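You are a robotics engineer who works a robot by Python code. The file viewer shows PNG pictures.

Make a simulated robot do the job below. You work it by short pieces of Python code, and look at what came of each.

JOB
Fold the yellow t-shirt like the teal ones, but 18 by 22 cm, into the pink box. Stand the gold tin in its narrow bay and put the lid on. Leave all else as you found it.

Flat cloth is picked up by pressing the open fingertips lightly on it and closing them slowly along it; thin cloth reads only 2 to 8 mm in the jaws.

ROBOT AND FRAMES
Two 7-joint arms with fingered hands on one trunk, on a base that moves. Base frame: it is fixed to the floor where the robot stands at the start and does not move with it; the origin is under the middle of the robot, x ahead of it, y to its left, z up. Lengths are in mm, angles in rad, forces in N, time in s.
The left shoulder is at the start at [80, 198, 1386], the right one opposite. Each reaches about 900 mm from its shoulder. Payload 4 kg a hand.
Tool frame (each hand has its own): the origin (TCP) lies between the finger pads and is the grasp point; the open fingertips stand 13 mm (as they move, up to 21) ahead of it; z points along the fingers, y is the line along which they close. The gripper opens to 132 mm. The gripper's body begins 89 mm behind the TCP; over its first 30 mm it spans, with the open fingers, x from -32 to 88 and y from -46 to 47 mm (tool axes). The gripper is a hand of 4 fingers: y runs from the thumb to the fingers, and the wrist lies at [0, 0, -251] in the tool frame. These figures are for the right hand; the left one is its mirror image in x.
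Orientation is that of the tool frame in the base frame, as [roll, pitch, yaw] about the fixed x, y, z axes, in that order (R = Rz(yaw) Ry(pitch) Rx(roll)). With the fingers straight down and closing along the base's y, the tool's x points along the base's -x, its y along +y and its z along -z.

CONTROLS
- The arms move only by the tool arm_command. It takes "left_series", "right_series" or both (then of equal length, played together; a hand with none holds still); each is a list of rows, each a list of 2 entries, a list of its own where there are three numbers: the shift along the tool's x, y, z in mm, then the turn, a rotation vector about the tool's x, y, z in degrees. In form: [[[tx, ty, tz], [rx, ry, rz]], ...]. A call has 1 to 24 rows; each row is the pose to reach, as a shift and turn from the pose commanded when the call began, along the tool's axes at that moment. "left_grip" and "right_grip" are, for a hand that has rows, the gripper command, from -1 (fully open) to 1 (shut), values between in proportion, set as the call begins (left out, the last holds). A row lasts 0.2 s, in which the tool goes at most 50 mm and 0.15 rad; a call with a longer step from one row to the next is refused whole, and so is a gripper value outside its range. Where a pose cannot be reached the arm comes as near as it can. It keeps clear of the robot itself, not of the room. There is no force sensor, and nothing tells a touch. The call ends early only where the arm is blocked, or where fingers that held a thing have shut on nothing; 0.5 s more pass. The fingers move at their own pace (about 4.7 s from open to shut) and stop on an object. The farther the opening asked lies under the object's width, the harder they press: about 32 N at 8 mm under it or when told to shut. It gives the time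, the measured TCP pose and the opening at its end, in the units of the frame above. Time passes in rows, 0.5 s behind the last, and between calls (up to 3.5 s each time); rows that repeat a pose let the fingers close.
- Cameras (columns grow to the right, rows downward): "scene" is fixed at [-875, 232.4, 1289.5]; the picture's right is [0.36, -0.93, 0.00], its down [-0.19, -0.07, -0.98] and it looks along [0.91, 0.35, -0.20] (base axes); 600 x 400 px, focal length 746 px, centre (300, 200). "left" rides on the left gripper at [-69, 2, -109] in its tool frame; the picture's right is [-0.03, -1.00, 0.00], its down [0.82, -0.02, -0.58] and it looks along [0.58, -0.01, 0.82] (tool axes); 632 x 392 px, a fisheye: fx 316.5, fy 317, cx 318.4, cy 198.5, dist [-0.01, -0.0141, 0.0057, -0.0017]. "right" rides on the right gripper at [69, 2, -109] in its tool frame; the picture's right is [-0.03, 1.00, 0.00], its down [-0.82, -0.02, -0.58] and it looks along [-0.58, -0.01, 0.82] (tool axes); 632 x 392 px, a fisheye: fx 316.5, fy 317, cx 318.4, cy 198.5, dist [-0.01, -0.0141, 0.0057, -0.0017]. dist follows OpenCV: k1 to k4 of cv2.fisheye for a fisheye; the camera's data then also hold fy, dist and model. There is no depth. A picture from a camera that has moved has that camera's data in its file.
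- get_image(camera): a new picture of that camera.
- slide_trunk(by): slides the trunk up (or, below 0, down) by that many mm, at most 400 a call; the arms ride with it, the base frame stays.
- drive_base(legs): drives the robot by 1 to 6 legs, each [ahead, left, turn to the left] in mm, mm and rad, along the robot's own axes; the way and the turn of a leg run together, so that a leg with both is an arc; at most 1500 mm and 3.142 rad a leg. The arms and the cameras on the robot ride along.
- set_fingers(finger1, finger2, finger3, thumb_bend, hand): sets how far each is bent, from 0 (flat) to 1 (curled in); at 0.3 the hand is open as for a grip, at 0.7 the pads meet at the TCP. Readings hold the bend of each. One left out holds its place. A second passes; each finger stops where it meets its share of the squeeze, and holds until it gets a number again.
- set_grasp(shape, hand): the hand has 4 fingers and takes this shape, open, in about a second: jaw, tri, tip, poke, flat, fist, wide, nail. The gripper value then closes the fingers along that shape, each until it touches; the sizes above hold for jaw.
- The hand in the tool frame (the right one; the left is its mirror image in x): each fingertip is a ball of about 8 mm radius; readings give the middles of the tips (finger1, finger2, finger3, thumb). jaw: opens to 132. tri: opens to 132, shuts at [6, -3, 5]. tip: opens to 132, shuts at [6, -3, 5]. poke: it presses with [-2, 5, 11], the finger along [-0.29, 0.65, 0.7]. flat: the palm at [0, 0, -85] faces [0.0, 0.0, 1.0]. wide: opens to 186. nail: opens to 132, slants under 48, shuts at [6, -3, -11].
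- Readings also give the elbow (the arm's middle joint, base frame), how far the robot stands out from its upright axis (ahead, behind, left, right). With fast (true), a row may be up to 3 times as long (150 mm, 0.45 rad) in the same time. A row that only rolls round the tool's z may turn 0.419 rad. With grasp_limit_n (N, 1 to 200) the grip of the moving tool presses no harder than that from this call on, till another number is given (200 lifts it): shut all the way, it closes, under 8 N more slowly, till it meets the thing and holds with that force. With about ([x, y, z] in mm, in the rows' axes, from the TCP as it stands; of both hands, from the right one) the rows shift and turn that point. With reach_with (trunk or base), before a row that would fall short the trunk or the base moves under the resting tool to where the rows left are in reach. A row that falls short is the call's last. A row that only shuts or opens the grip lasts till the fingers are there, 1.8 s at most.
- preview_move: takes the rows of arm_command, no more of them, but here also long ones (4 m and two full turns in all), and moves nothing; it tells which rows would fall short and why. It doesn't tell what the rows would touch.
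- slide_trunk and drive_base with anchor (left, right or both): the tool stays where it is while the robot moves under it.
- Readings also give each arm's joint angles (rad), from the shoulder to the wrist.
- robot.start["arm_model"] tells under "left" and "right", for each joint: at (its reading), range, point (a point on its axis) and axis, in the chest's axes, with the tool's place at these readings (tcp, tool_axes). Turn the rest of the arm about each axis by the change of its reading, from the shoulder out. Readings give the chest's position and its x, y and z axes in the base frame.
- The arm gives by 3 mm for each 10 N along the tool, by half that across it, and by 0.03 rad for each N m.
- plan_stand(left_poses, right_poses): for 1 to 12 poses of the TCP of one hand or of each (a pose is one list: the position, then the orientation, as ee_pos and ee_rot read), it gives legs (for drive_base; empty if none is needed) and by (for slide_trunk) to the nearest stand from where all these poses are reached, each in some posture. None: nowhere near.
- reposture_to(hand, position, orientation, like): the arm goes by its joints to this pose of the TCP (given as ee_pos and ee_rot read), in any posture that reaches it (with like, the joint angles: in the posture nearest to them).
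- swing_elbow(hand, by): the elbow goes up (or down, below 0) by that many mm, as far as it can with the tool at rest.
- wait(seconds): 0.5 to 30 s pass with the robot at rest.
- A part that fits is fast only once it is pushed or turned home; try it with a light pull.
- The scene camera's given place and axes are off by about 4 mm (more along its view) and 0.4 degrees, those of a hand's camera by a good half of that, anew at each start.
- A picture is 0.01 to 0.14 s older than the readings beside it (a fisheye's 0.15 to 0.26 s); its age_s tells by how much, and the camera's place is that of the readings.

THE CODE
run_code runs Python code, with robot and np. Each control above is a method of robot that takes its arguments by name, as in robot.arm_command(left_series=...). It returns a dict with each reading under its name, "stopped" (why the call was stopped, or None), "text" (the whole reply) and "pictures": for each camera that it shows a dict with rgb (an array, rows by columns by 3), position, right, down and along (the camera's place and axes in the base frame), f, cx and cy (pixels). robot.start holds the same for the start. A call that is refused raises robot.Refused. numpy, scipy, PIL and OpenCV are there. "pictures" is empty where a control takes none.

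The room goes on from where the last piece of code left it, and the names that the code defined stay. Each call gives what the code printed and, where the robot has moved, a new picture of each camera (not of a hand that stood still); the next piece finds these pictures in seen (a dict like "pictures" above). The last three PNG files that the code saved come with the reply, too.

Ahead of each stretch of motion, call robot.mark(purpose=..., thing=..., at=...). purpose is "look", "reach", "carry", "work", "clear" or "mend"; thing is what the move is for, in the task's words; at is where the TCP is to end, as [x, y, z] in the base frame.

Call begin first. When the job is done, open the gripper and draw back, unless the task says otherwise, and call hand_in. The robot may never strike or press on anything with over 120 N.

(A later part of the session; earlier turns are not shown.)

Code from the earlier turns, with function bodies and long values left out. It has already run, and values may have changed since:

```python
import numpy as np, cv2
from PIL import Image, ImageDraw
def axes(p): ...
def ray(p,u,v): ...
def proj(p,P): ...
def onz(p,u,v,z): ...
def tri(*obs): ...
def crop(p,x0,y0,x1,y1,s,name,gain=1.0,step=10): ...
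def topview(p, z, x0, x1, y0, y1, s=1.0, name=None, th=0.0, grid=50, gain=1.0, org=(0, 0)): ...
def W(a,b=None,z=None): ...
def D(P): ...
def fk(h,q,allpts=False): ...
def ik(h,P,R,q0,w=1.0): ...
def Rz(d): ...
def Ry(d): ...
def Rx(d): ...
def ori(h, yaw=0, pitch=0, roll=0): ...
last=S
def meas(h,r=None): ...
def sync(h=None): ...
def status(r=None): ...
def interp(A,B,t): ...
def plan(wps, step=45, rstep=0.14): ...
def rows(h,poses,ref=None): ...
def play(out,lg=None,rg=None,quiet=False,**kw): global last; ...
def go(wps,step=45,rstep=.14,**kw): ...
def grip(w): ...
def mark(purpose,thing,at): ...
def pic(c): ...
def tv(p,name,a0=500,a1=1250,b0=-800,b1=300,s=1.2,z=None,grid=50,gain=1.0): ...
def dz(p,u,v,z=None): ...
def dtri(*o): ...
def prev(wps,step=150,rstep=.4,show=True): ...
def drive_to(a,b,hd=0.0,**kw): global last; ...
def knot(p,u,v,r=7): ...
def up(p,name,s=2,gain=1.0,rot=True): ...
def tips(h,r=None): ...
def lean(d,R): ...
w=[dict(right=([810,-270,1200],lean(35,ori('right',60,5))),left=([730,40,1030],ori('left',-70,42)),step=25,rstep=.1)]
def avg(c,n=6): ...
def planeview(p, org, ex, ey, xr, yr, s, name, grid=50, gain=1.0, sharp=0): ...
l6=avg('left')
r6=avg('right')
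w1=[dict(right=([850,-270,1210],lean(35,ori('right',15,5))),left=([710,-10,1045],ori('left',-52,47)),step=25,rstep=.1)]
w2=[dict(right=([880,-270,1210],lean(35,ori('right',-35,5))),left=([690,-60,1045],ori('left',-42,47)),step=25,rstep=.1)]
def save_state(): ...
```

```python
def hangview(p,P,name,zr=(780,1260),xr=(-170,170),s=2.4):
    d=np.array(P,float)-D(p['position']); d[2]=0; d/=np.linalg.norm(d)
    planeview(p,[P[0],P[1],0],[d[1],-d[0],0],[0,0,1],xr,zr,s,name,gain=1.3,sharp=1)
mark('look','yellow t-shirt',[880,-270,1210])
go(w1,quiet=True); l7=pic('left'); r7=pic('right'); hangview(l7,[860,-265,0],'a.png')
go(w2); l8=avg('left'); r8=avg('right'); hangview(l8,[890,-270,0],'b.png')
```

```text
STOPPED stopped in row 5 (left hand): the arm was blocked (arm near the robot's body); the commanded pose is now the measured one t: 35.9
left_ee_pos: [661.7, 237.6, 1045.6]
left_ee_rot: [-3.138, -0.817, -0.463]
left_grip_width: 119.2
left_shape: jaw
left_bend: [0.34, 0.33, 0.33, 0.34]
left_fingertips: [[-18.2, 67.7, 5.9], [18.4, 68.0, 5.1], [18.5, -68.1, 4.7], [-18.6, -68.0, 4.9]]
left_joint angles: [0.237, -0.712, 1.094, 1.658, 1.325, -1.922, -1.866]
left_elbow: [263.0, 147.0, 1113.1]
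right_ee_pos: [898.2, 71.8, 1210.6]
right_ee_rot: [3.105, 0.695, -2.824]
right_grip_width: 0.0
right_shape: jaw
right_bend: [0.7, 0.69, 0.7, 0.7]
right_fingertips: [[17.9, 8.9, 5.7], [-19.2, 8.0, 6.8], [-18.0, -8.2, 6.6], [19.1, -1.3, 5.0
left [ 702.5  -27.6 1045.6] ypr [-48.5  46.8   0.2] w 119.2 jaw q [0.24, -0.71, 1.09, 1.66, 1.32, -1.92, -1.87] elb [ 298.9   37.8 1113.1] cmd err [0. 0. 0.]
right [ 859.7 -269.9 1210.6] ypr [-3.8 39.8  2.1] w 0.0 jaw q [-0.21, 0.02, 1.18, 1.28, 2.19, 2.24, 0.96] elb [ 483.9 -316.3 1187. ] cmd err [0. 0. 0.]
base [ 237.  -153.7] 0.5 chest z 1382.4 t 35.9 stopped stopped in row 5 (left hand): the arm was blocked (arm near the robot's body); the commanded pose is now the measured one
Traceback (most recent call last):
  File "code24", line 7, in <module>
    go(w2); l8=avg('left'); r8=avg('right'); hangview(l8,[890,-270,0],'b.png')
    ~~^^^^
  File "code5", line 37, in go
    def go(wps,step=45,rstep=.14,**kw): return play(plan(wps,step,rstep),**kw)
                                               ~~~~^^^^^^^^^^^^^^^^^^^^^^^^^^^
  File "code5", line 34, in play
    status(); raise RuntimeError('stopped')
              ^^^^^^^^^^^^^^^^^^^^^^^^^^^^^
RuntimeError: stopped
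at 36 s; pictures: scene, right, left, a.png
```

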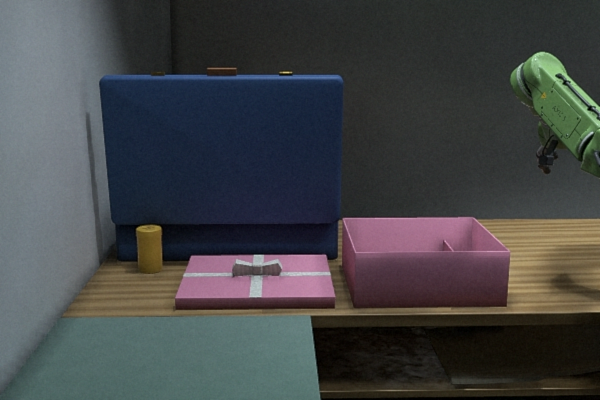

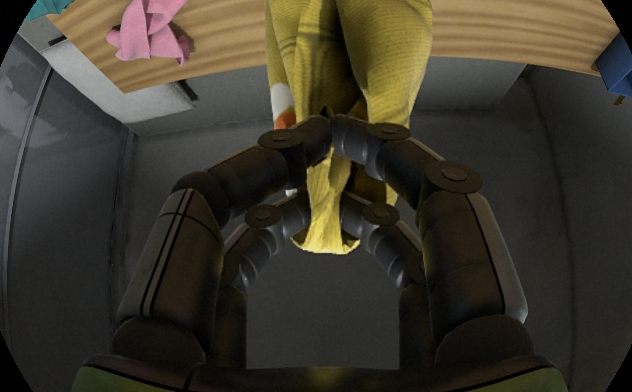

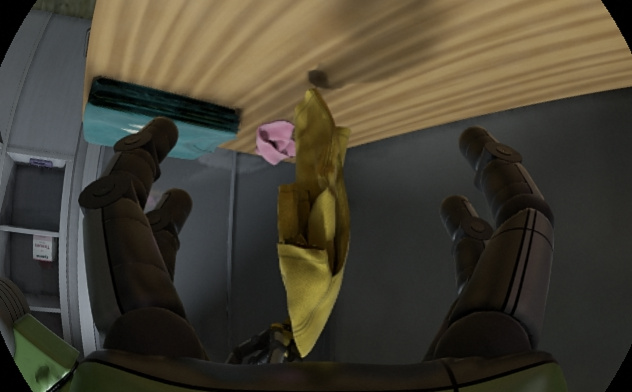

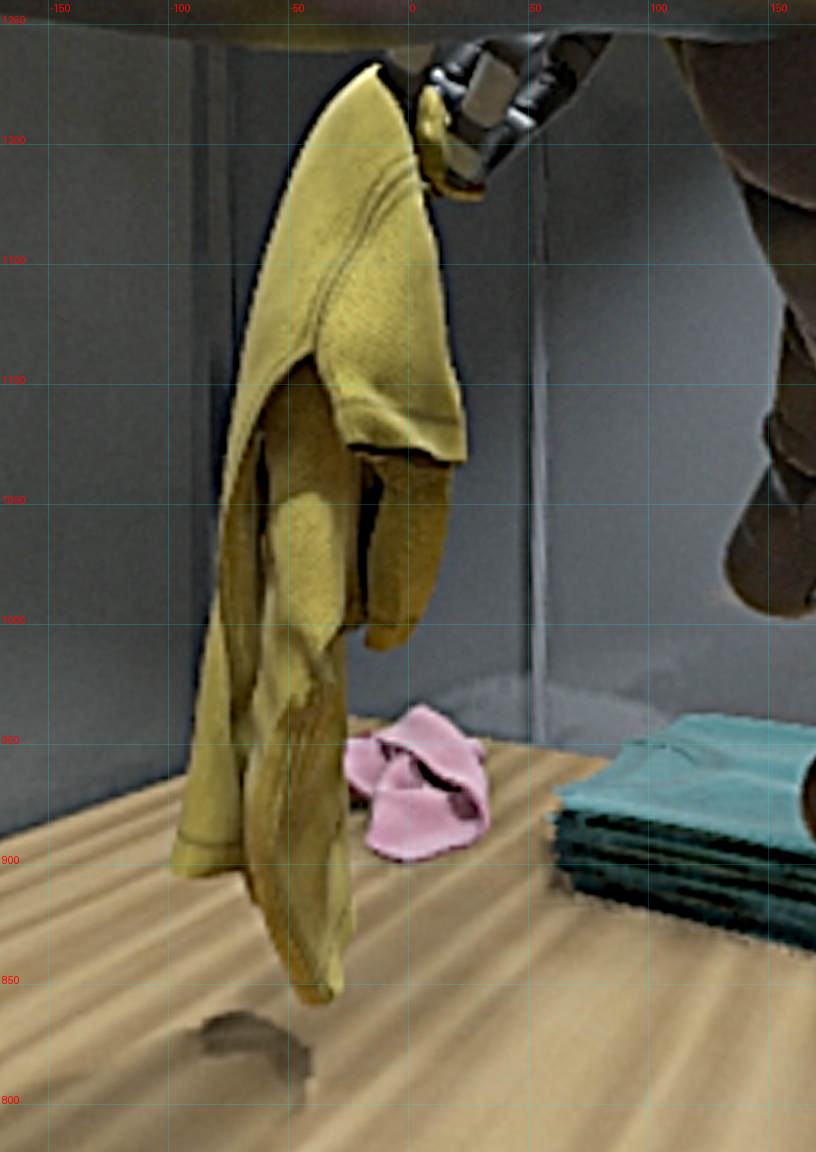

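```python
l8=avg('left'); r8=avg('right'); hangview(l8,[870,-270,0],'a.png',zr=(820,1260),xr=(-130,100),s=3)
crop(r8,250,0,450,270,5,'b.png',1.3)
print(D(l8['position']),D(r8['position']))
```

```text
[ 616.9   66.3 1069.5] [ 736.  -263.4 1249.3]
at 38 s; pictures: a.png, b.png
```

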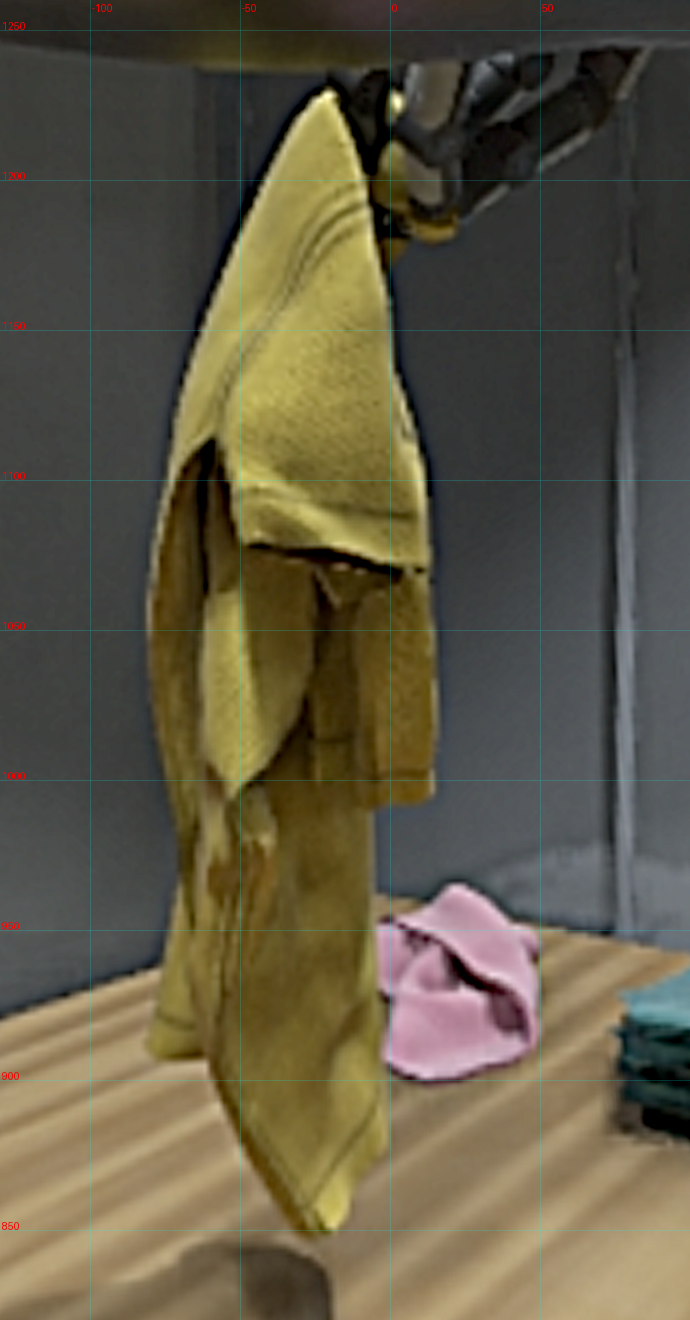

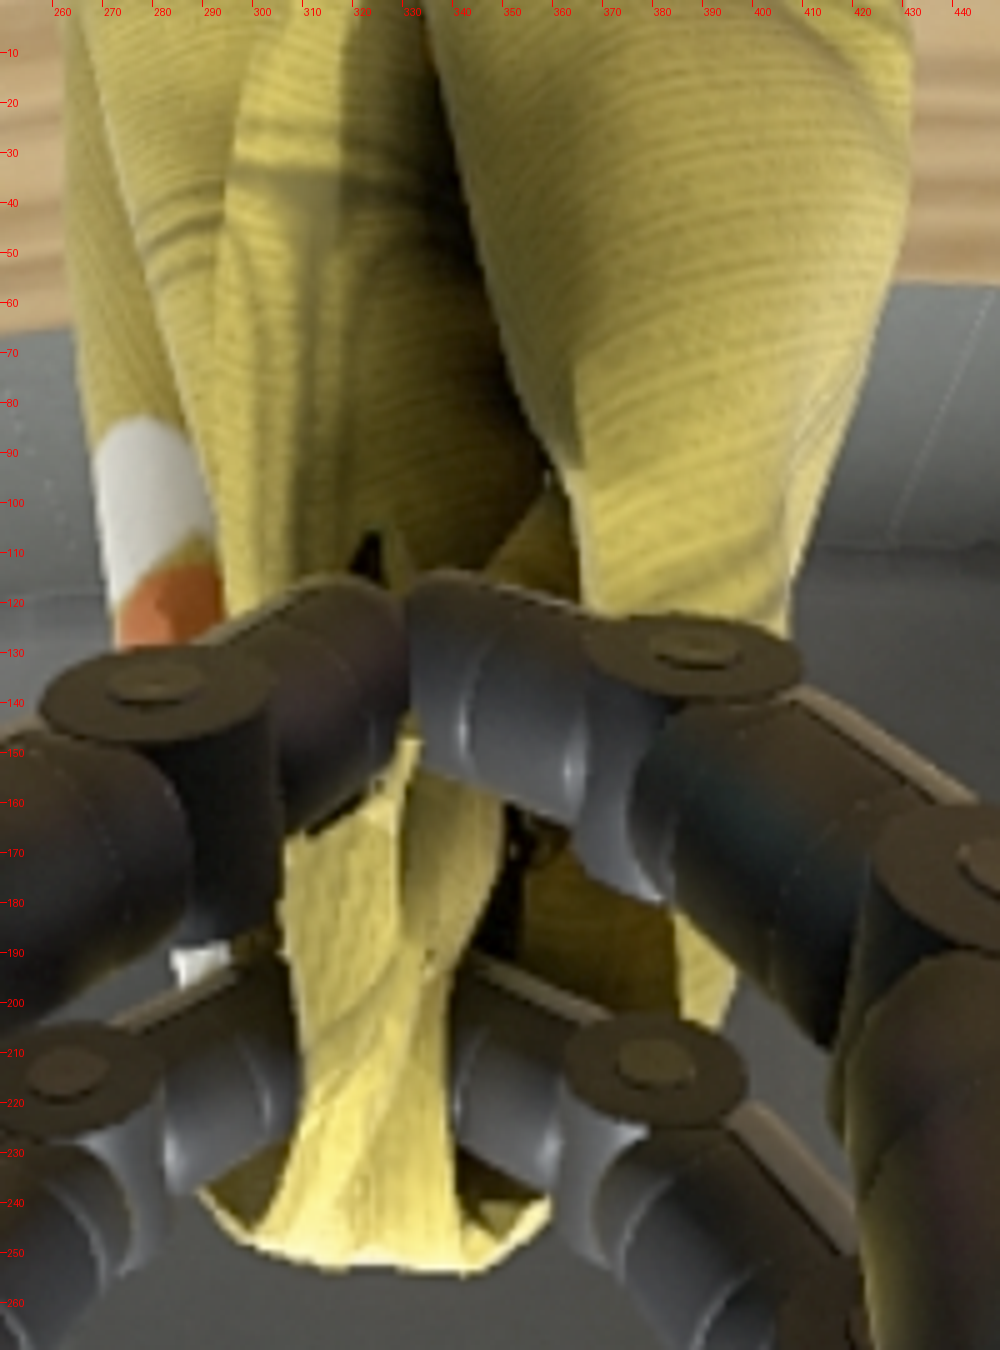

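```python
w=[dict(right=([850,-250,1210],lean(33,ori('right',-65,3))),step=25,rstep=.1)]
r=prev(w)
if 'every row' in r['text']:
    mark('work','yellow t-shirt',[850,-250,1210])
    go(w); l9=avg('left'); r9=avg('right'); hangview(l9,[860,-260,0],'a.png',zr=(820,1260),xr=(-130,130),s=3)
    crop(r9,180,0,450,270,4,'b.png',1.3)
```

```text
11 rows: every row is in reach
left [ 702.3  -27.6 1045.7] ypr [-48.5  46.8   0.2] w 119.2 jaw q [0.24, -0.71, 1.09, 1.66, 1.32, -1.92, -1.87] elb [ 298.9   37.8 1113.1] cmd err [-0.2 -0.   0.1]
right [ 849.8 -250.5 1210.4] ypr [-70.5  16.1  31.1] w 0.0 jaw q [-0.28, 0.16, 1.05, 1.3, 1.92, 2.51, 1.88] elb [ 505.2 -297.9 1192. ] cmd err [-0.2 -0.5  0.4]
base [ 237.  -153.7] 0.5 chest z 1382.4 t 40.5 stopped None
at 41 s; pictures: scene, right, a.png, b.png
```

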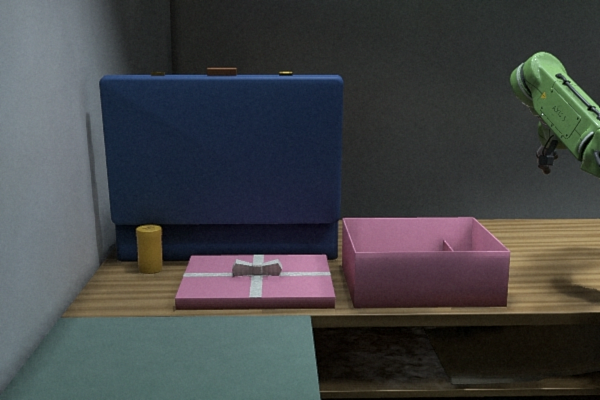

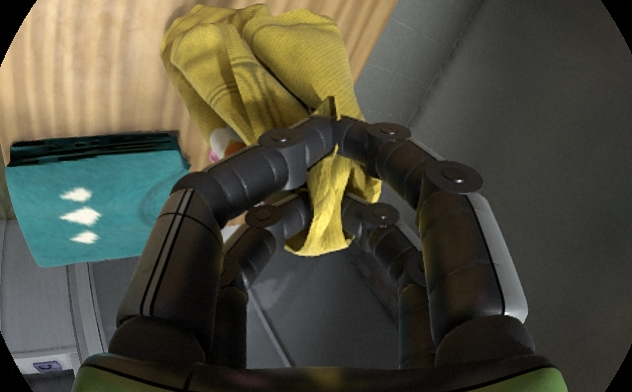

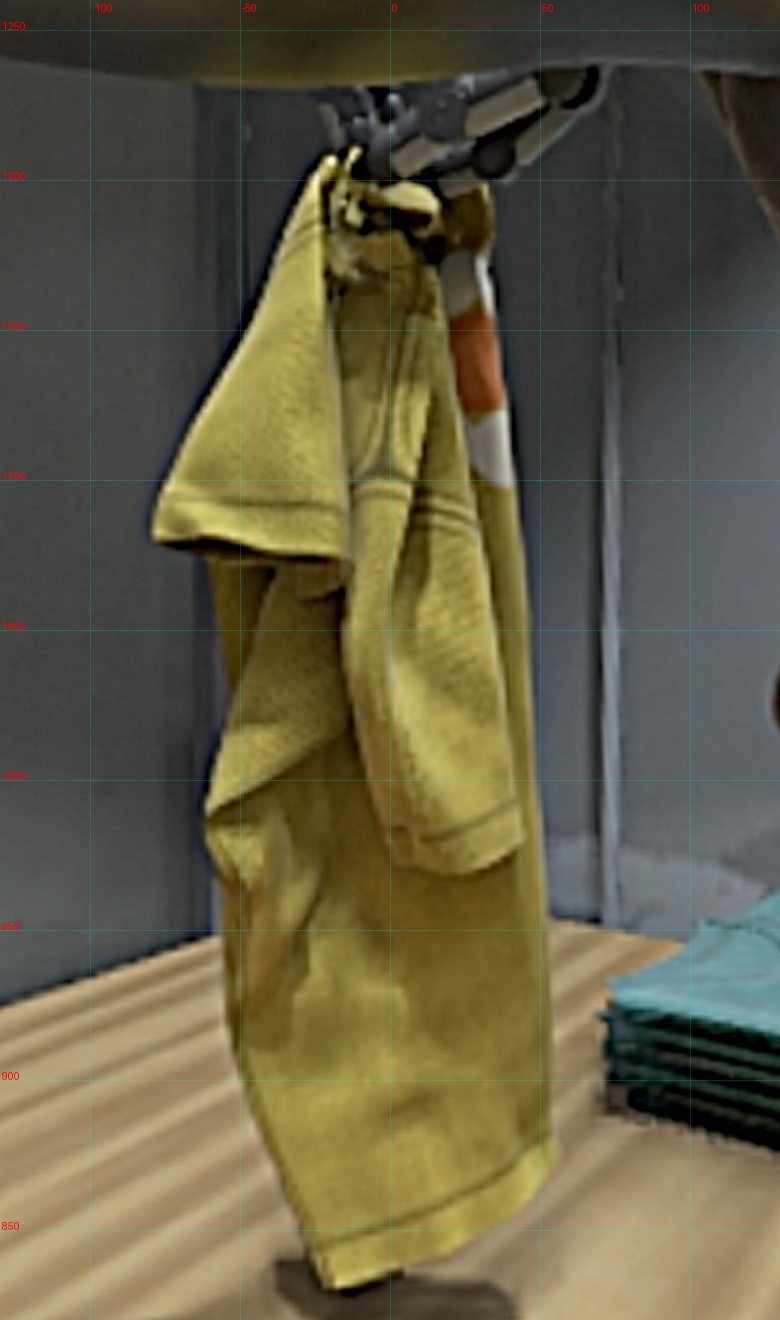

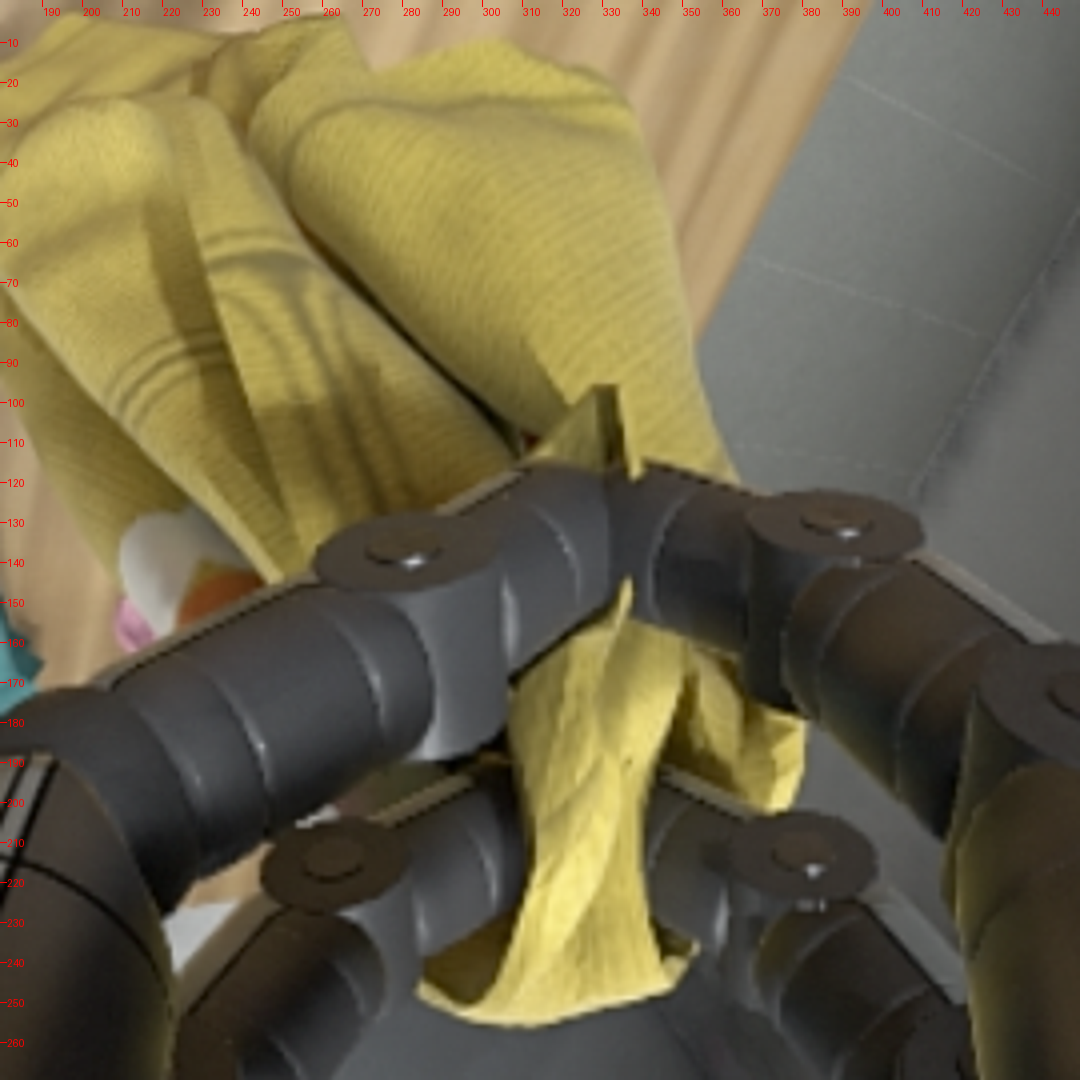

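```python
def hangpix(p,P,x,z):
    d=np.array(P,float)-D(p['position']); d[2]=0; d/=np.linalg.norm(d)
    return proj(p,W(np.array([P[0],P[1],z])+x*np.array([d[1],-d[0],0])))
P=[860,-260,0]
for nm,(x,z),uv in [('T',(-2,1100),(253,65)),('C seam right edge',(5,1100),(232,66)),('C 2nd pleat',(18,1088),(222,88)),('B hemline right',(-17,1091),(253,40)),('B hem left',(-75,1096),(336,30))]:
    print(nm,hangpix(l9,P,x,z),dtri((l9,*hangpix(l9,P,x,z)),(r9,*uv)))
crop(l9,240,170,380,350,7,'a.png',1.4)
```

```text
T [287.5 265.7] (array([ 858.3, -246.8, 1100. ]), [4.6, 4.6])
C seam right edge [282.1 265.5] (array([ 847.2, -248.3, 1098.9]), [1.5, 1.5])
C 2nd pleat [272.1 255.9] (array([ 848.5, -270.2, 1088.3]), [2.8, 2.8])
B hemline right [299.3 259. ] (array([ 859.8, -230.7, 1090. ]), [1.4, 1.4])
B hem left [343.9 263.2] (array([ 915. , -207.5, 1096.4]), [2.3, 2.3])
at 41 s; pictures: a.png
```

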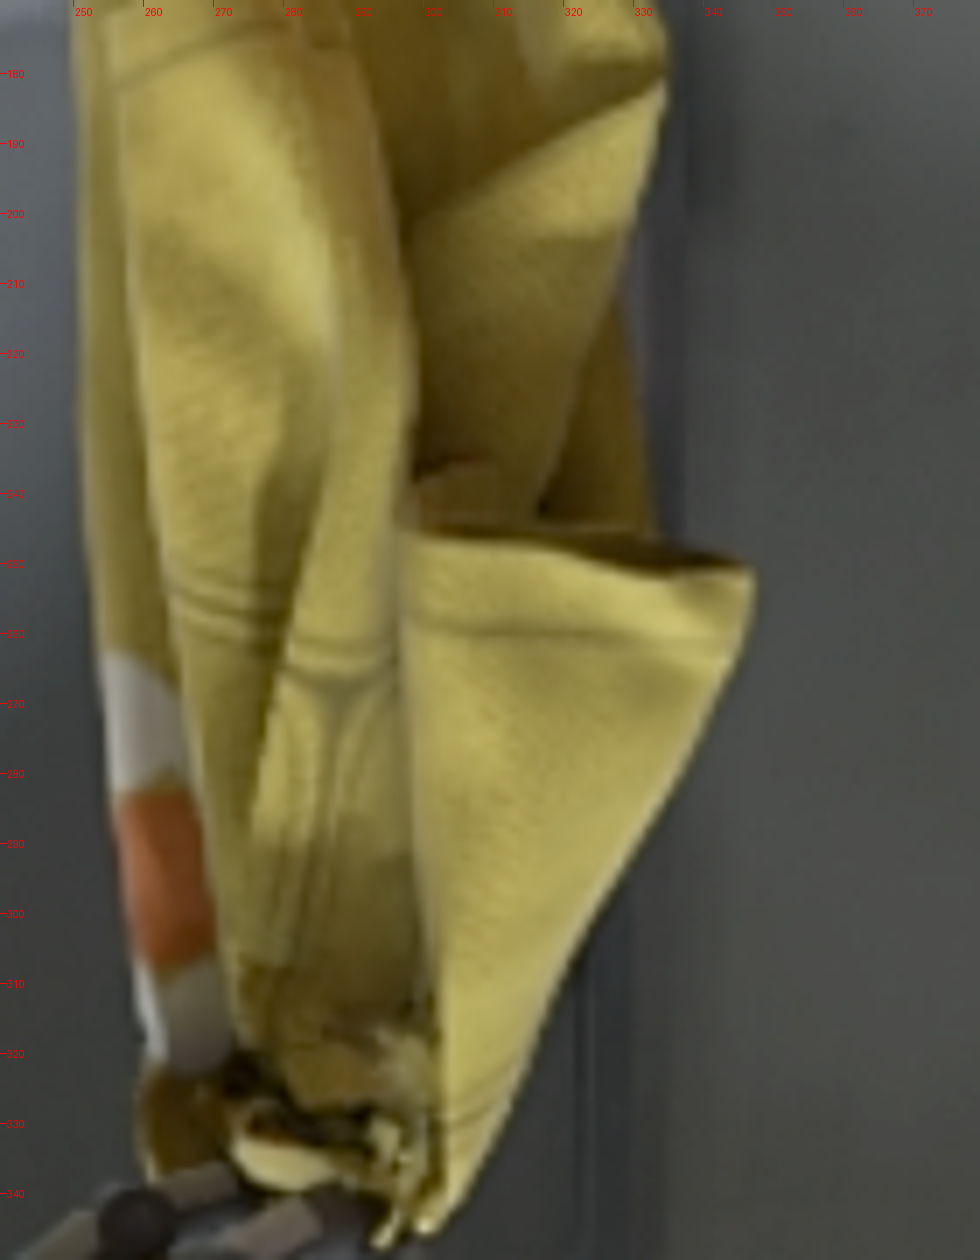

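```python
for z in (1080,1060,1040): print(z,dz(r9,234,35,z),dz(r9,226,26,z))
for uv in ((291,235),(291,215),(275,205)):
    print(uv,[dtri((l9,*uv),(r9,*q)) for q in ((238,42),(230,30),(208,32))])
Rl=ori('left',-42,58); T=np.array([855,-243,1046.])
w=[dict(left=(T-75*Rl[:,2],Rl),step=25,rstep=.1)]
r=prev(w)
if 'every row' in r['text']:
    mark('reach','yellow t-shirt',T)
    go(w,lg=grip(44)); l10=avg('left',3); r10=avg('right',3)
    up(l10,'a.png',gain=1.3); up(r10,'b.png',gain=1.2)
```

```text
1080 [ 850.8 -231.4 1080. ] [ 843. -226. 1080.]
1060 [ 859.2 -236.4 1060. ] [ 850.6 -230.5 1060. ]
1040 [ 867.5 -241.5 1040. ] [ 858.2 -235.1 1040. ]
(291, 235) [(array([ 859.8, -243.3, 1061.5]), [4.3, 4.3]), (array([ 851.4, -234.4, 1061.6]), [3.1, 3.1]), (array([ 842. , -234.5, 1060.7]), [4.5, 4.5])]
(291, 215) [(array([ 868.7, -251.7, 1036.2]), [7.0, 7.0]), (array([ 859.1, -241.5, 1037. ]), [5.5, 5.5]), (array([ 848.7, -241.7, 1036.2]), [2.9, 2.9])]
(275, 205) [(array([ 862.1, -259.3, 1026.5]), [18.5, 18.5]), (array([ 852.7, -248.9, 1027.4]), [16.6, 16.6]), (array([ 843.1, -250. , 1025.5]), [7.7, 7.7])]
9 rows: every row is in reach
left [ 807.5 -201.3 1085.5] ypr [-42.4  57.9   0.5] w 43.6 jaw q [-0.3, -0.37, 0.96, 1.47, 0.78, -1.33, -1.62] elb [ 372.8   23.  1107. ] cmd err [-0.3 -0.9 -0.2]
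right [ 849.7 -250.6 1210.5] ypr [-70.4  16.1  31.2] w 0.0 jaw q [-0.28, 0.16, 1.06, 1.3, 1.92, 2.51, 1.87] elb [ 505.2 -297.9 1192. ] cmd err [-0.3 -0.6  0.5]
base [ 237.  -153.7] 0.5 chest z 1382.4 t 43.9 stopped None
at 44 s; pictures: scene, left, a.png, b.png
```

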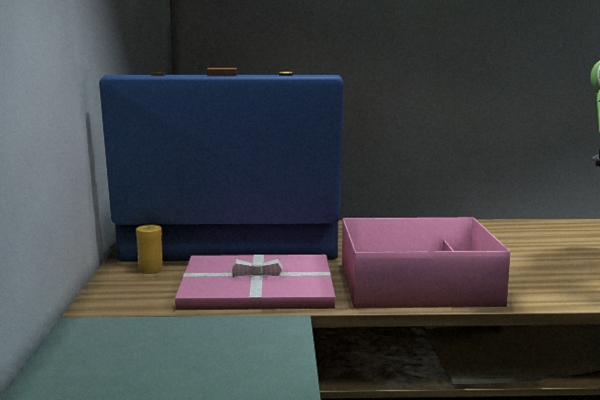

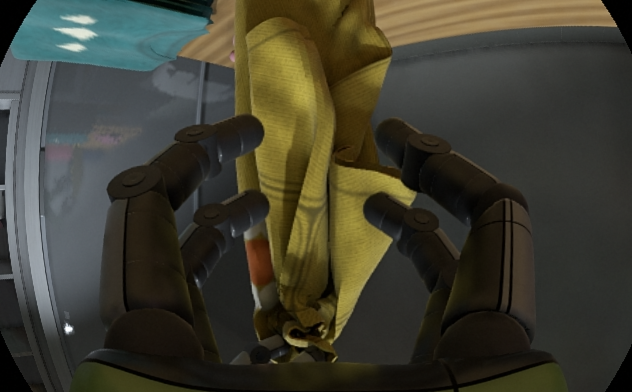

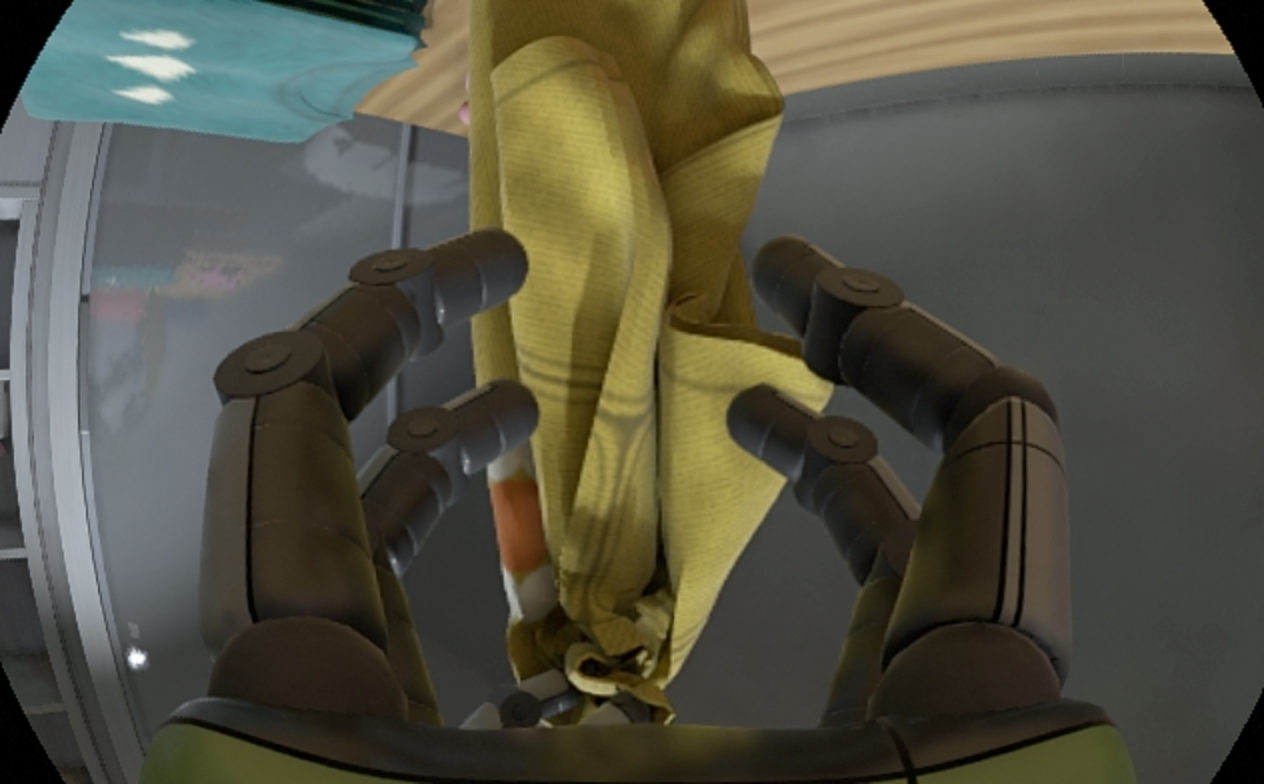

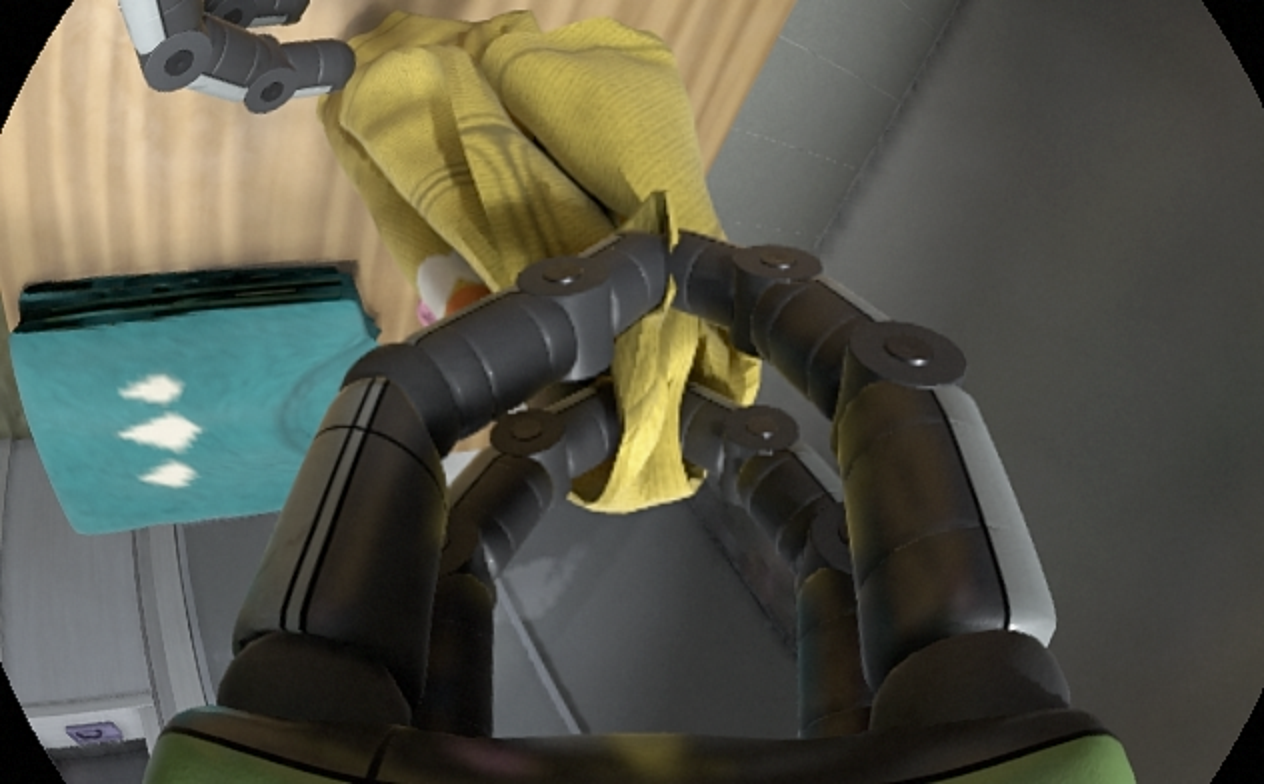

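```python
crop(l10,230,0,430,360,3,'a.png',1.3)
print('T',dtri((l10,313,211),(l9,287.5,267),(r10,253,65)))
print('B hem near',dtri((l10,333,165),(l9,298,246)))
def onplane(p,u,v,P0,n):
    o,d=ray(p,u,v); o=D(o); d=D(d); return o+d*np.dot(np.array(P0)-o,n)/np.dot(d,n)
es=np.array([np.cos(np.radians(42)),-np.sin(np.radians(42)),0]); et=np.array([-es[1],es[0],0])
for uv in ((313,211),(322,160),(326,130),(322,90),(335,130),(315,130),(255,130)):
    X=onplane(l10,*uv,es*793,es); print(uv,X,round(X@et,1))
```

```text
T (array([ 856.4, -246.6, 1102.4]), [1.8, 3.6, 4.7])
B hem near (array([ 860.8, -236.9, 1074.4]), [0.3, 0.3])
(313, 211) [ 849.1 -242.1 1102.4] 388.3
(322, 160) [ 852.3 -238.5 1072.1] 393.1
(326, 130) [ 853.7 -237.  1054. ] 395.2
(322, 90) [ 851.9 -239.  1029. ] 392.4
(335, 130) [ 857.3 -233.  1053.8] 400.5
(315, 130) [ 849.3 -241.8 1054.1] 388.6
(255, 130) [ 825.1 -268.8 1054.2] 352.4
at 44 s; pictures: a.png
```

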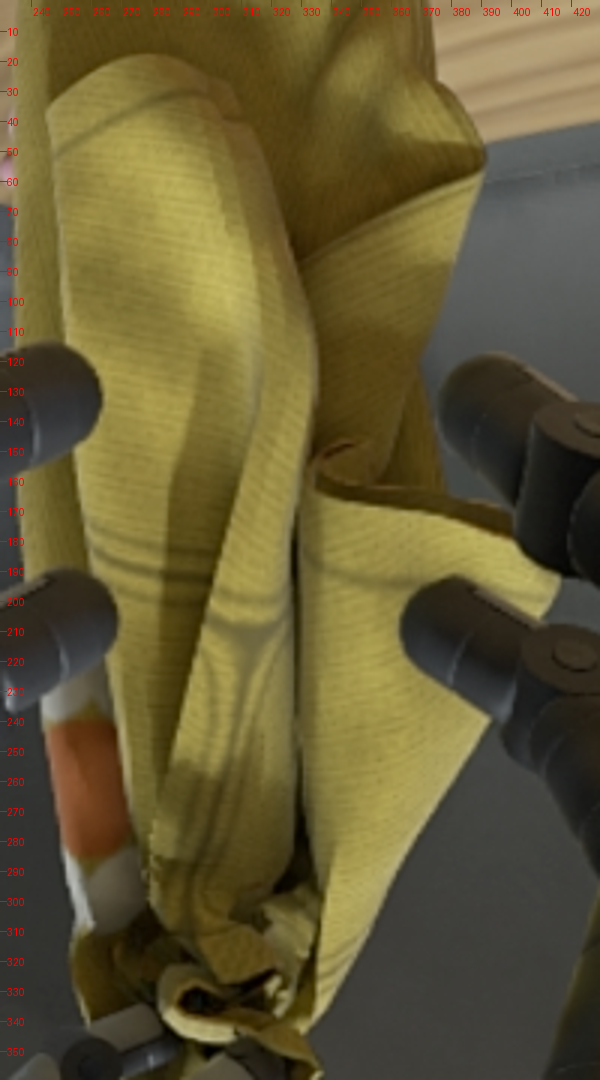

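```python
T=es*803+et*380+[0,0,1044]; Rl=ori('left',-42,68)
w=[dict(left=(T-35*Rl[:,2]+[0,0,0],Rl),step=15,rstep=.06),dict(left=(T,Rl),step=10)]
r=prev(w)
if 'every row' in r['text']:
    mark('reach','yellow t-shirt',T)
    go(w,lg=grip(60)); l11=pic('left'); r11=pic('right')
    up(l11,'a.png',gain=1.3); crop(r11,120,0,400,200,4,'b.png',1.2)
```

```text
8 rows: every row is in reach
left [ 851.  -255.6 1043.4] ypr [-42.   68.2  -0.1] w 59.3 jaw q [-0.38, -0.19, 0.72, 1.31, 0.74, -0.86, -1.88] elb [ 392.6   10.7 1091. ] cmd err [ 0.  -0.7 -0.6]
right [ 849.9 -251.1 1210.1] ypr [-70.4  16.1  31.1] w 0.0 jaw q [-0.28, 0.16, 1.06, 1.3, 1.92, 2.51, 1.87] elb [ 505.2 -297.9 1192. ] cmd err [-0.1 -1.1  0.1]
base [ 237.  -153.7] 0.5 chest z 1382.4 t 46.2 stopped None
at 46 s; pictures: scene, left, a.png, b.png
```

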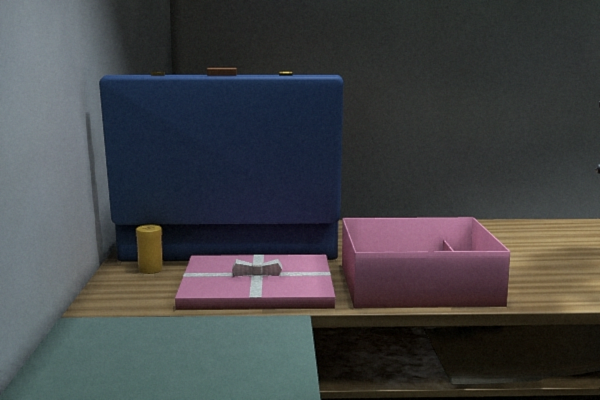

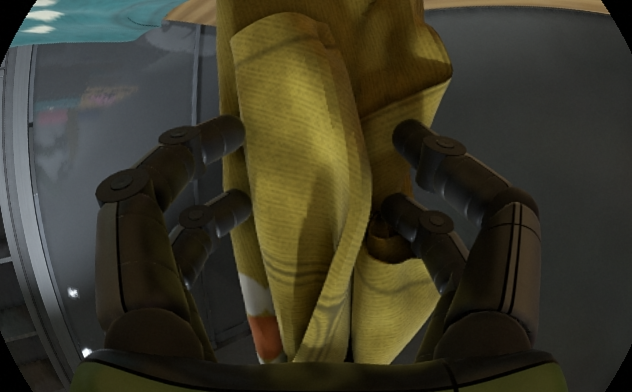

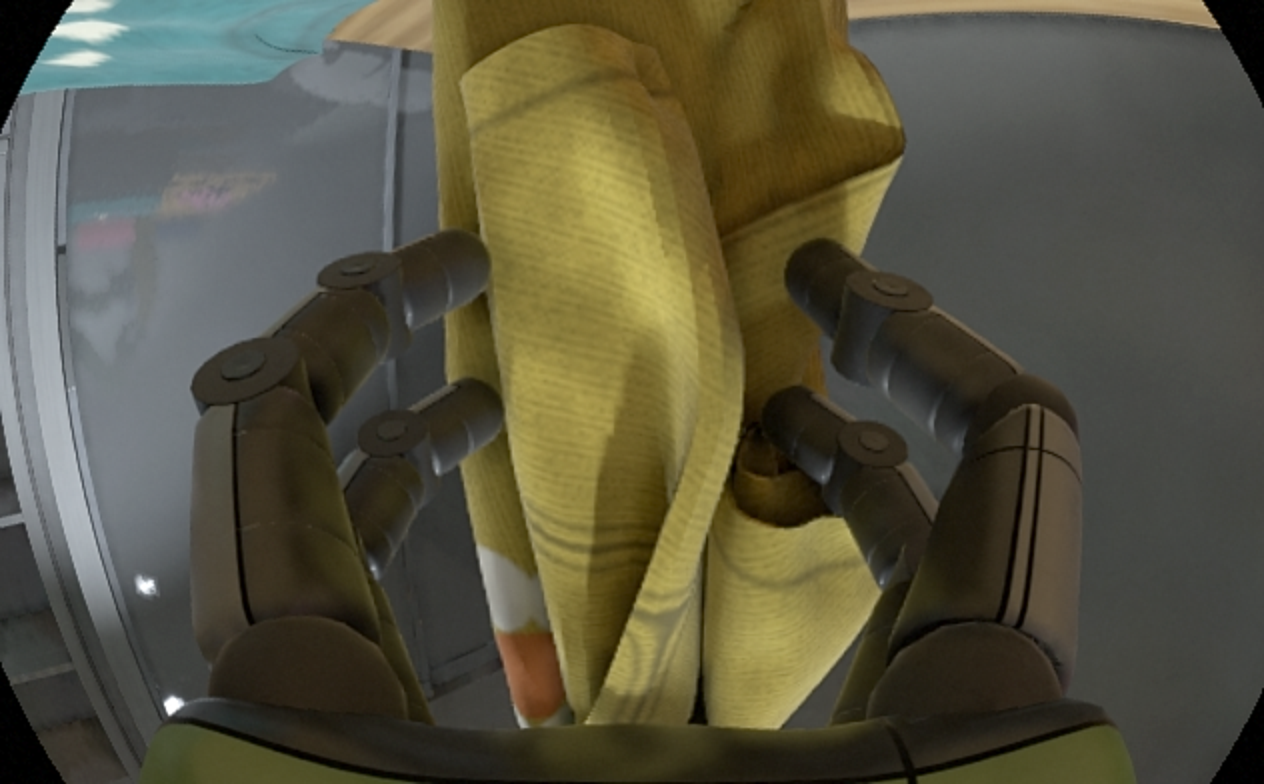

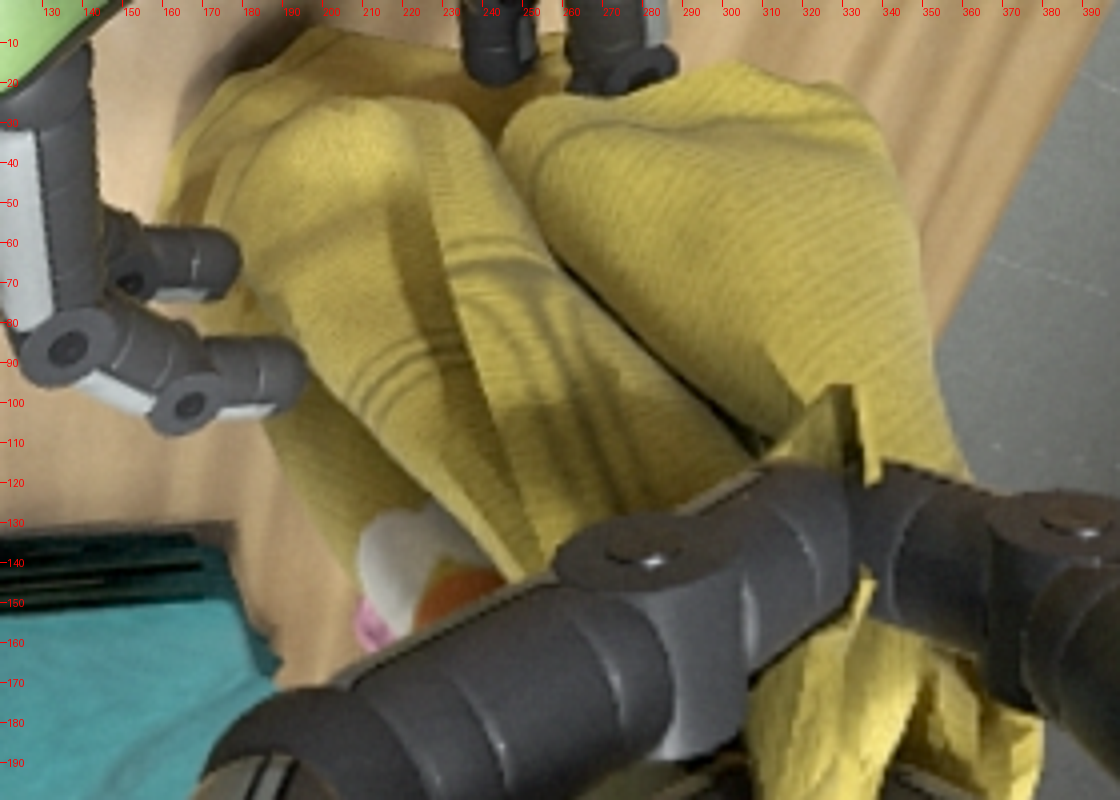

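```python
T2=T+es*4+[0,0,-6]
go([dict(left=(T2,None),n=2),dict(left=(T2,None),n=10)],lg=1)
print(last['left_fingertips'])
l12=pic('left'); r12=pic('right'); up(l12,'a.png',gain=1.4); crop(r12,120,0,400,200,4,'b.png',1.2)
```

```text
left [ 853.7 -258.3 1037.6] ypr [-42.   68.1  -0.1] w 0.0 jaw q [-0.38, -0.17, 0.7, 1.29, 0.74, -0.84, -1.89] elb [ 394.1    9.  1091. ] cmd err [-0.3 -0.7 -0.4]
right [ 850.  -251.  1210.1] ypr [-70.4  16.1  31.1] w 0.0 jaw q [-0.28, 0.16, 1.06, 1.3, 1.92, 2.51, 1.87] elb [ 505.2 -297.9 1192. ] cmd err [-0.  -1.   0.1]
base [ 237.  -153.7] 0.5 chest z 1382.4 t 49.0 stopped None
[[-17.9, 10.1, 6.5], [18.4, 9.4, 6.6], [17.6, -7.6, 6.9], [-18.3, -6.0, 7.7]]
at 49 s; pictures: scene, left, a.png, b.png
```

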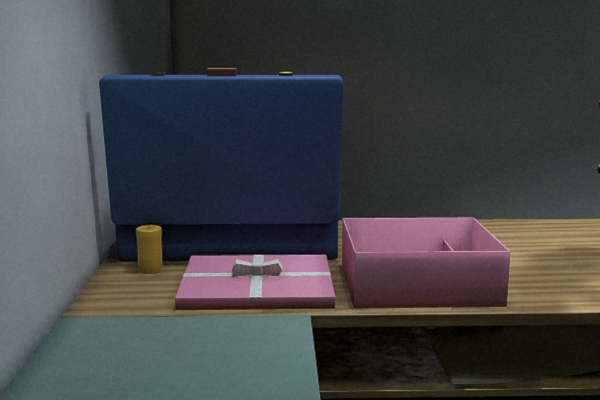

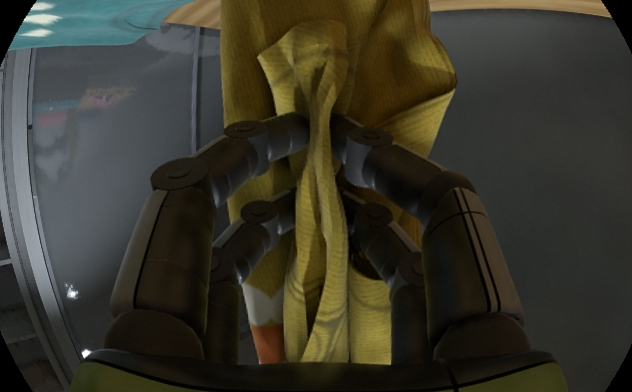

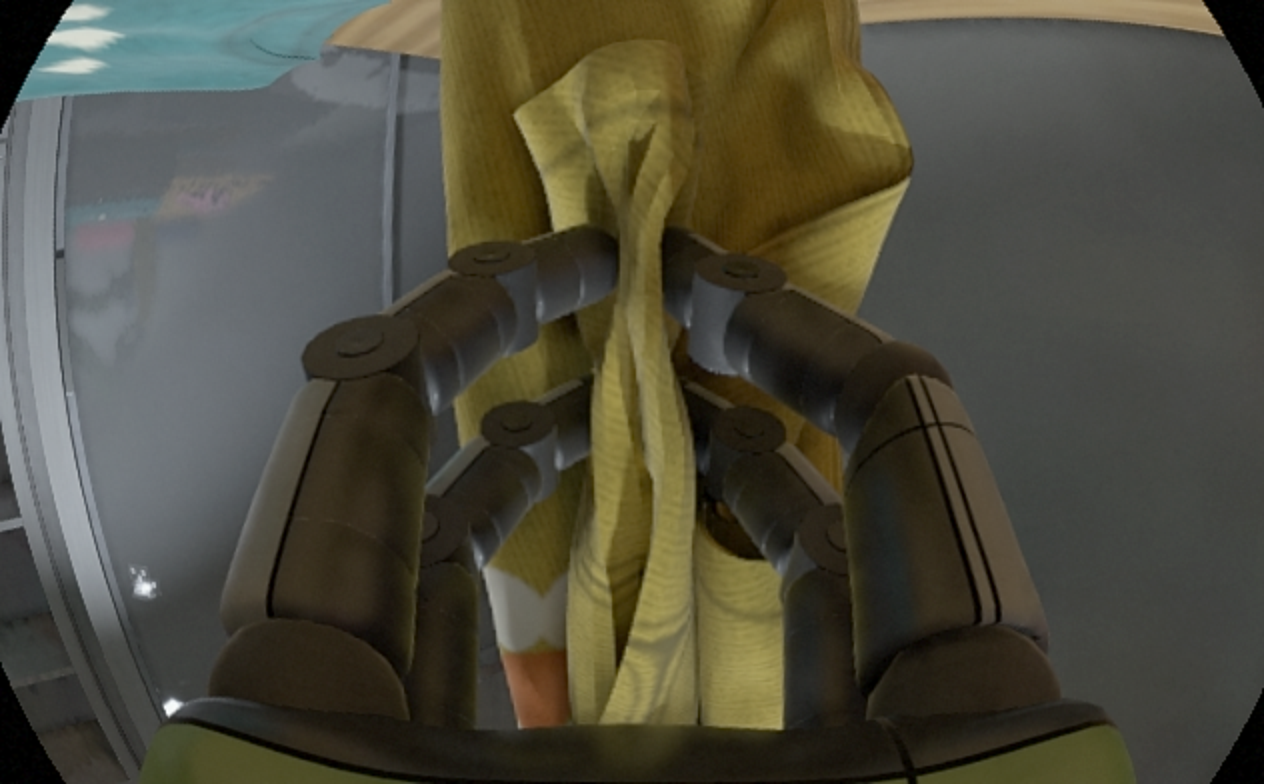

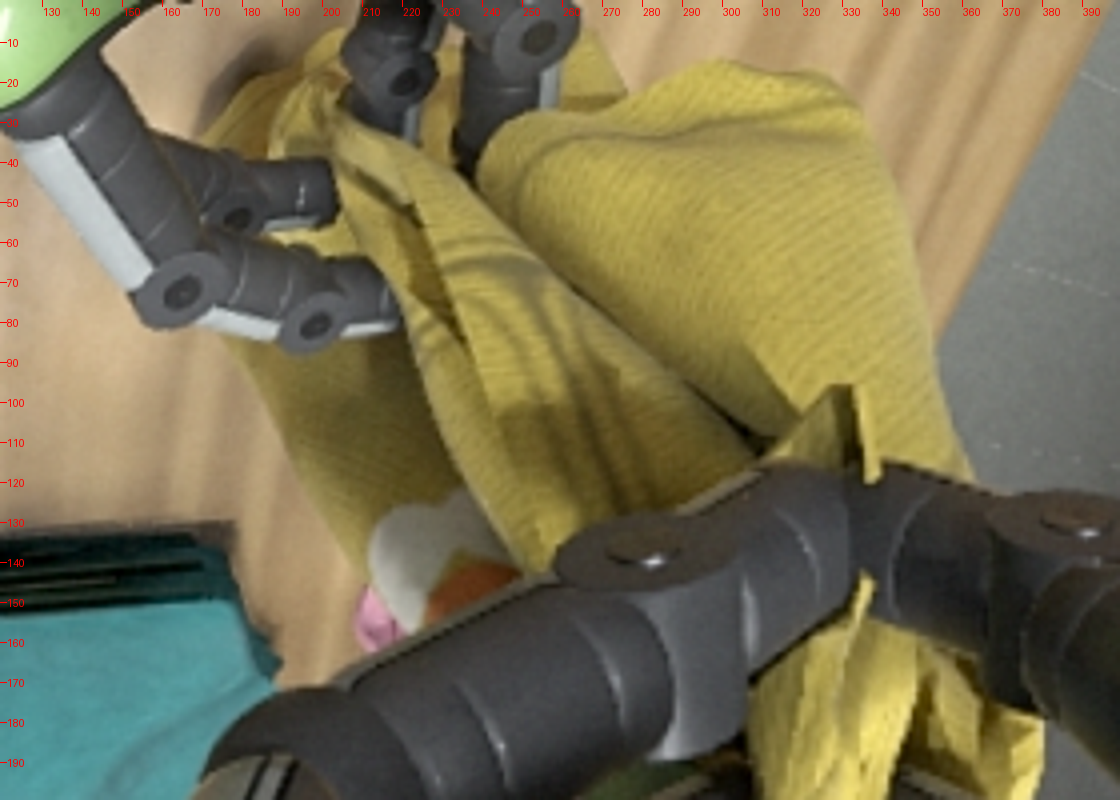

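```python
w=[dict(left=([835,-170,1085],lean(15,ori('left',-55,45))),right=([850,-270,1200],lean(33,ori('right',-35,3))),step=22,rstep=.1),
   dict(left=([815,-130,1180],lean(28,ori('left',-75,20))),right=([835,-285,1170],lean(28,ori('right',0,3))),step=22,rstep=.1)]
r=prev(w,step=22,rstep=.1)
if 'every row' in r['text']:
    mark('work','yellow t-shirt',[815,-130,1180])
    go(w); print(last['left_fingertips'])
```

```text
13 rows: every row is in reach
left [ 815.1 -130.7 1179.1] ypr [-86.8  24.6  30.1] w 0.0 jaw q [-0.25, -0.1, 1.2, 1.31, 0.99, -2.21, -1.84] elb [ 457.6    6.  1174. ] cmd err [ 0.1 -0.7 -0.9]
right [ 834.5 -285.8 1170.2] ypr [-0.1 31.2  0. ] w 0.0 jaw q [-0.17, -0.07, 1.24, 1.22, 2.16, 2.36, 0.81] elb [ 472.  -326.6 1186. ] cmd err [-0.5 -0.8  0.2]
base [ 237.  -153.7] 0.5 chest z 1384.4 t 55.8 stopped None
[[-17.3, 8.7, 6.0], [18.2, 8.8, 6.5], [18.2, -8.9, 5.7], [-19.1, -6.3, 6.1]]
at 56 s; pictures: scene, right, left
```

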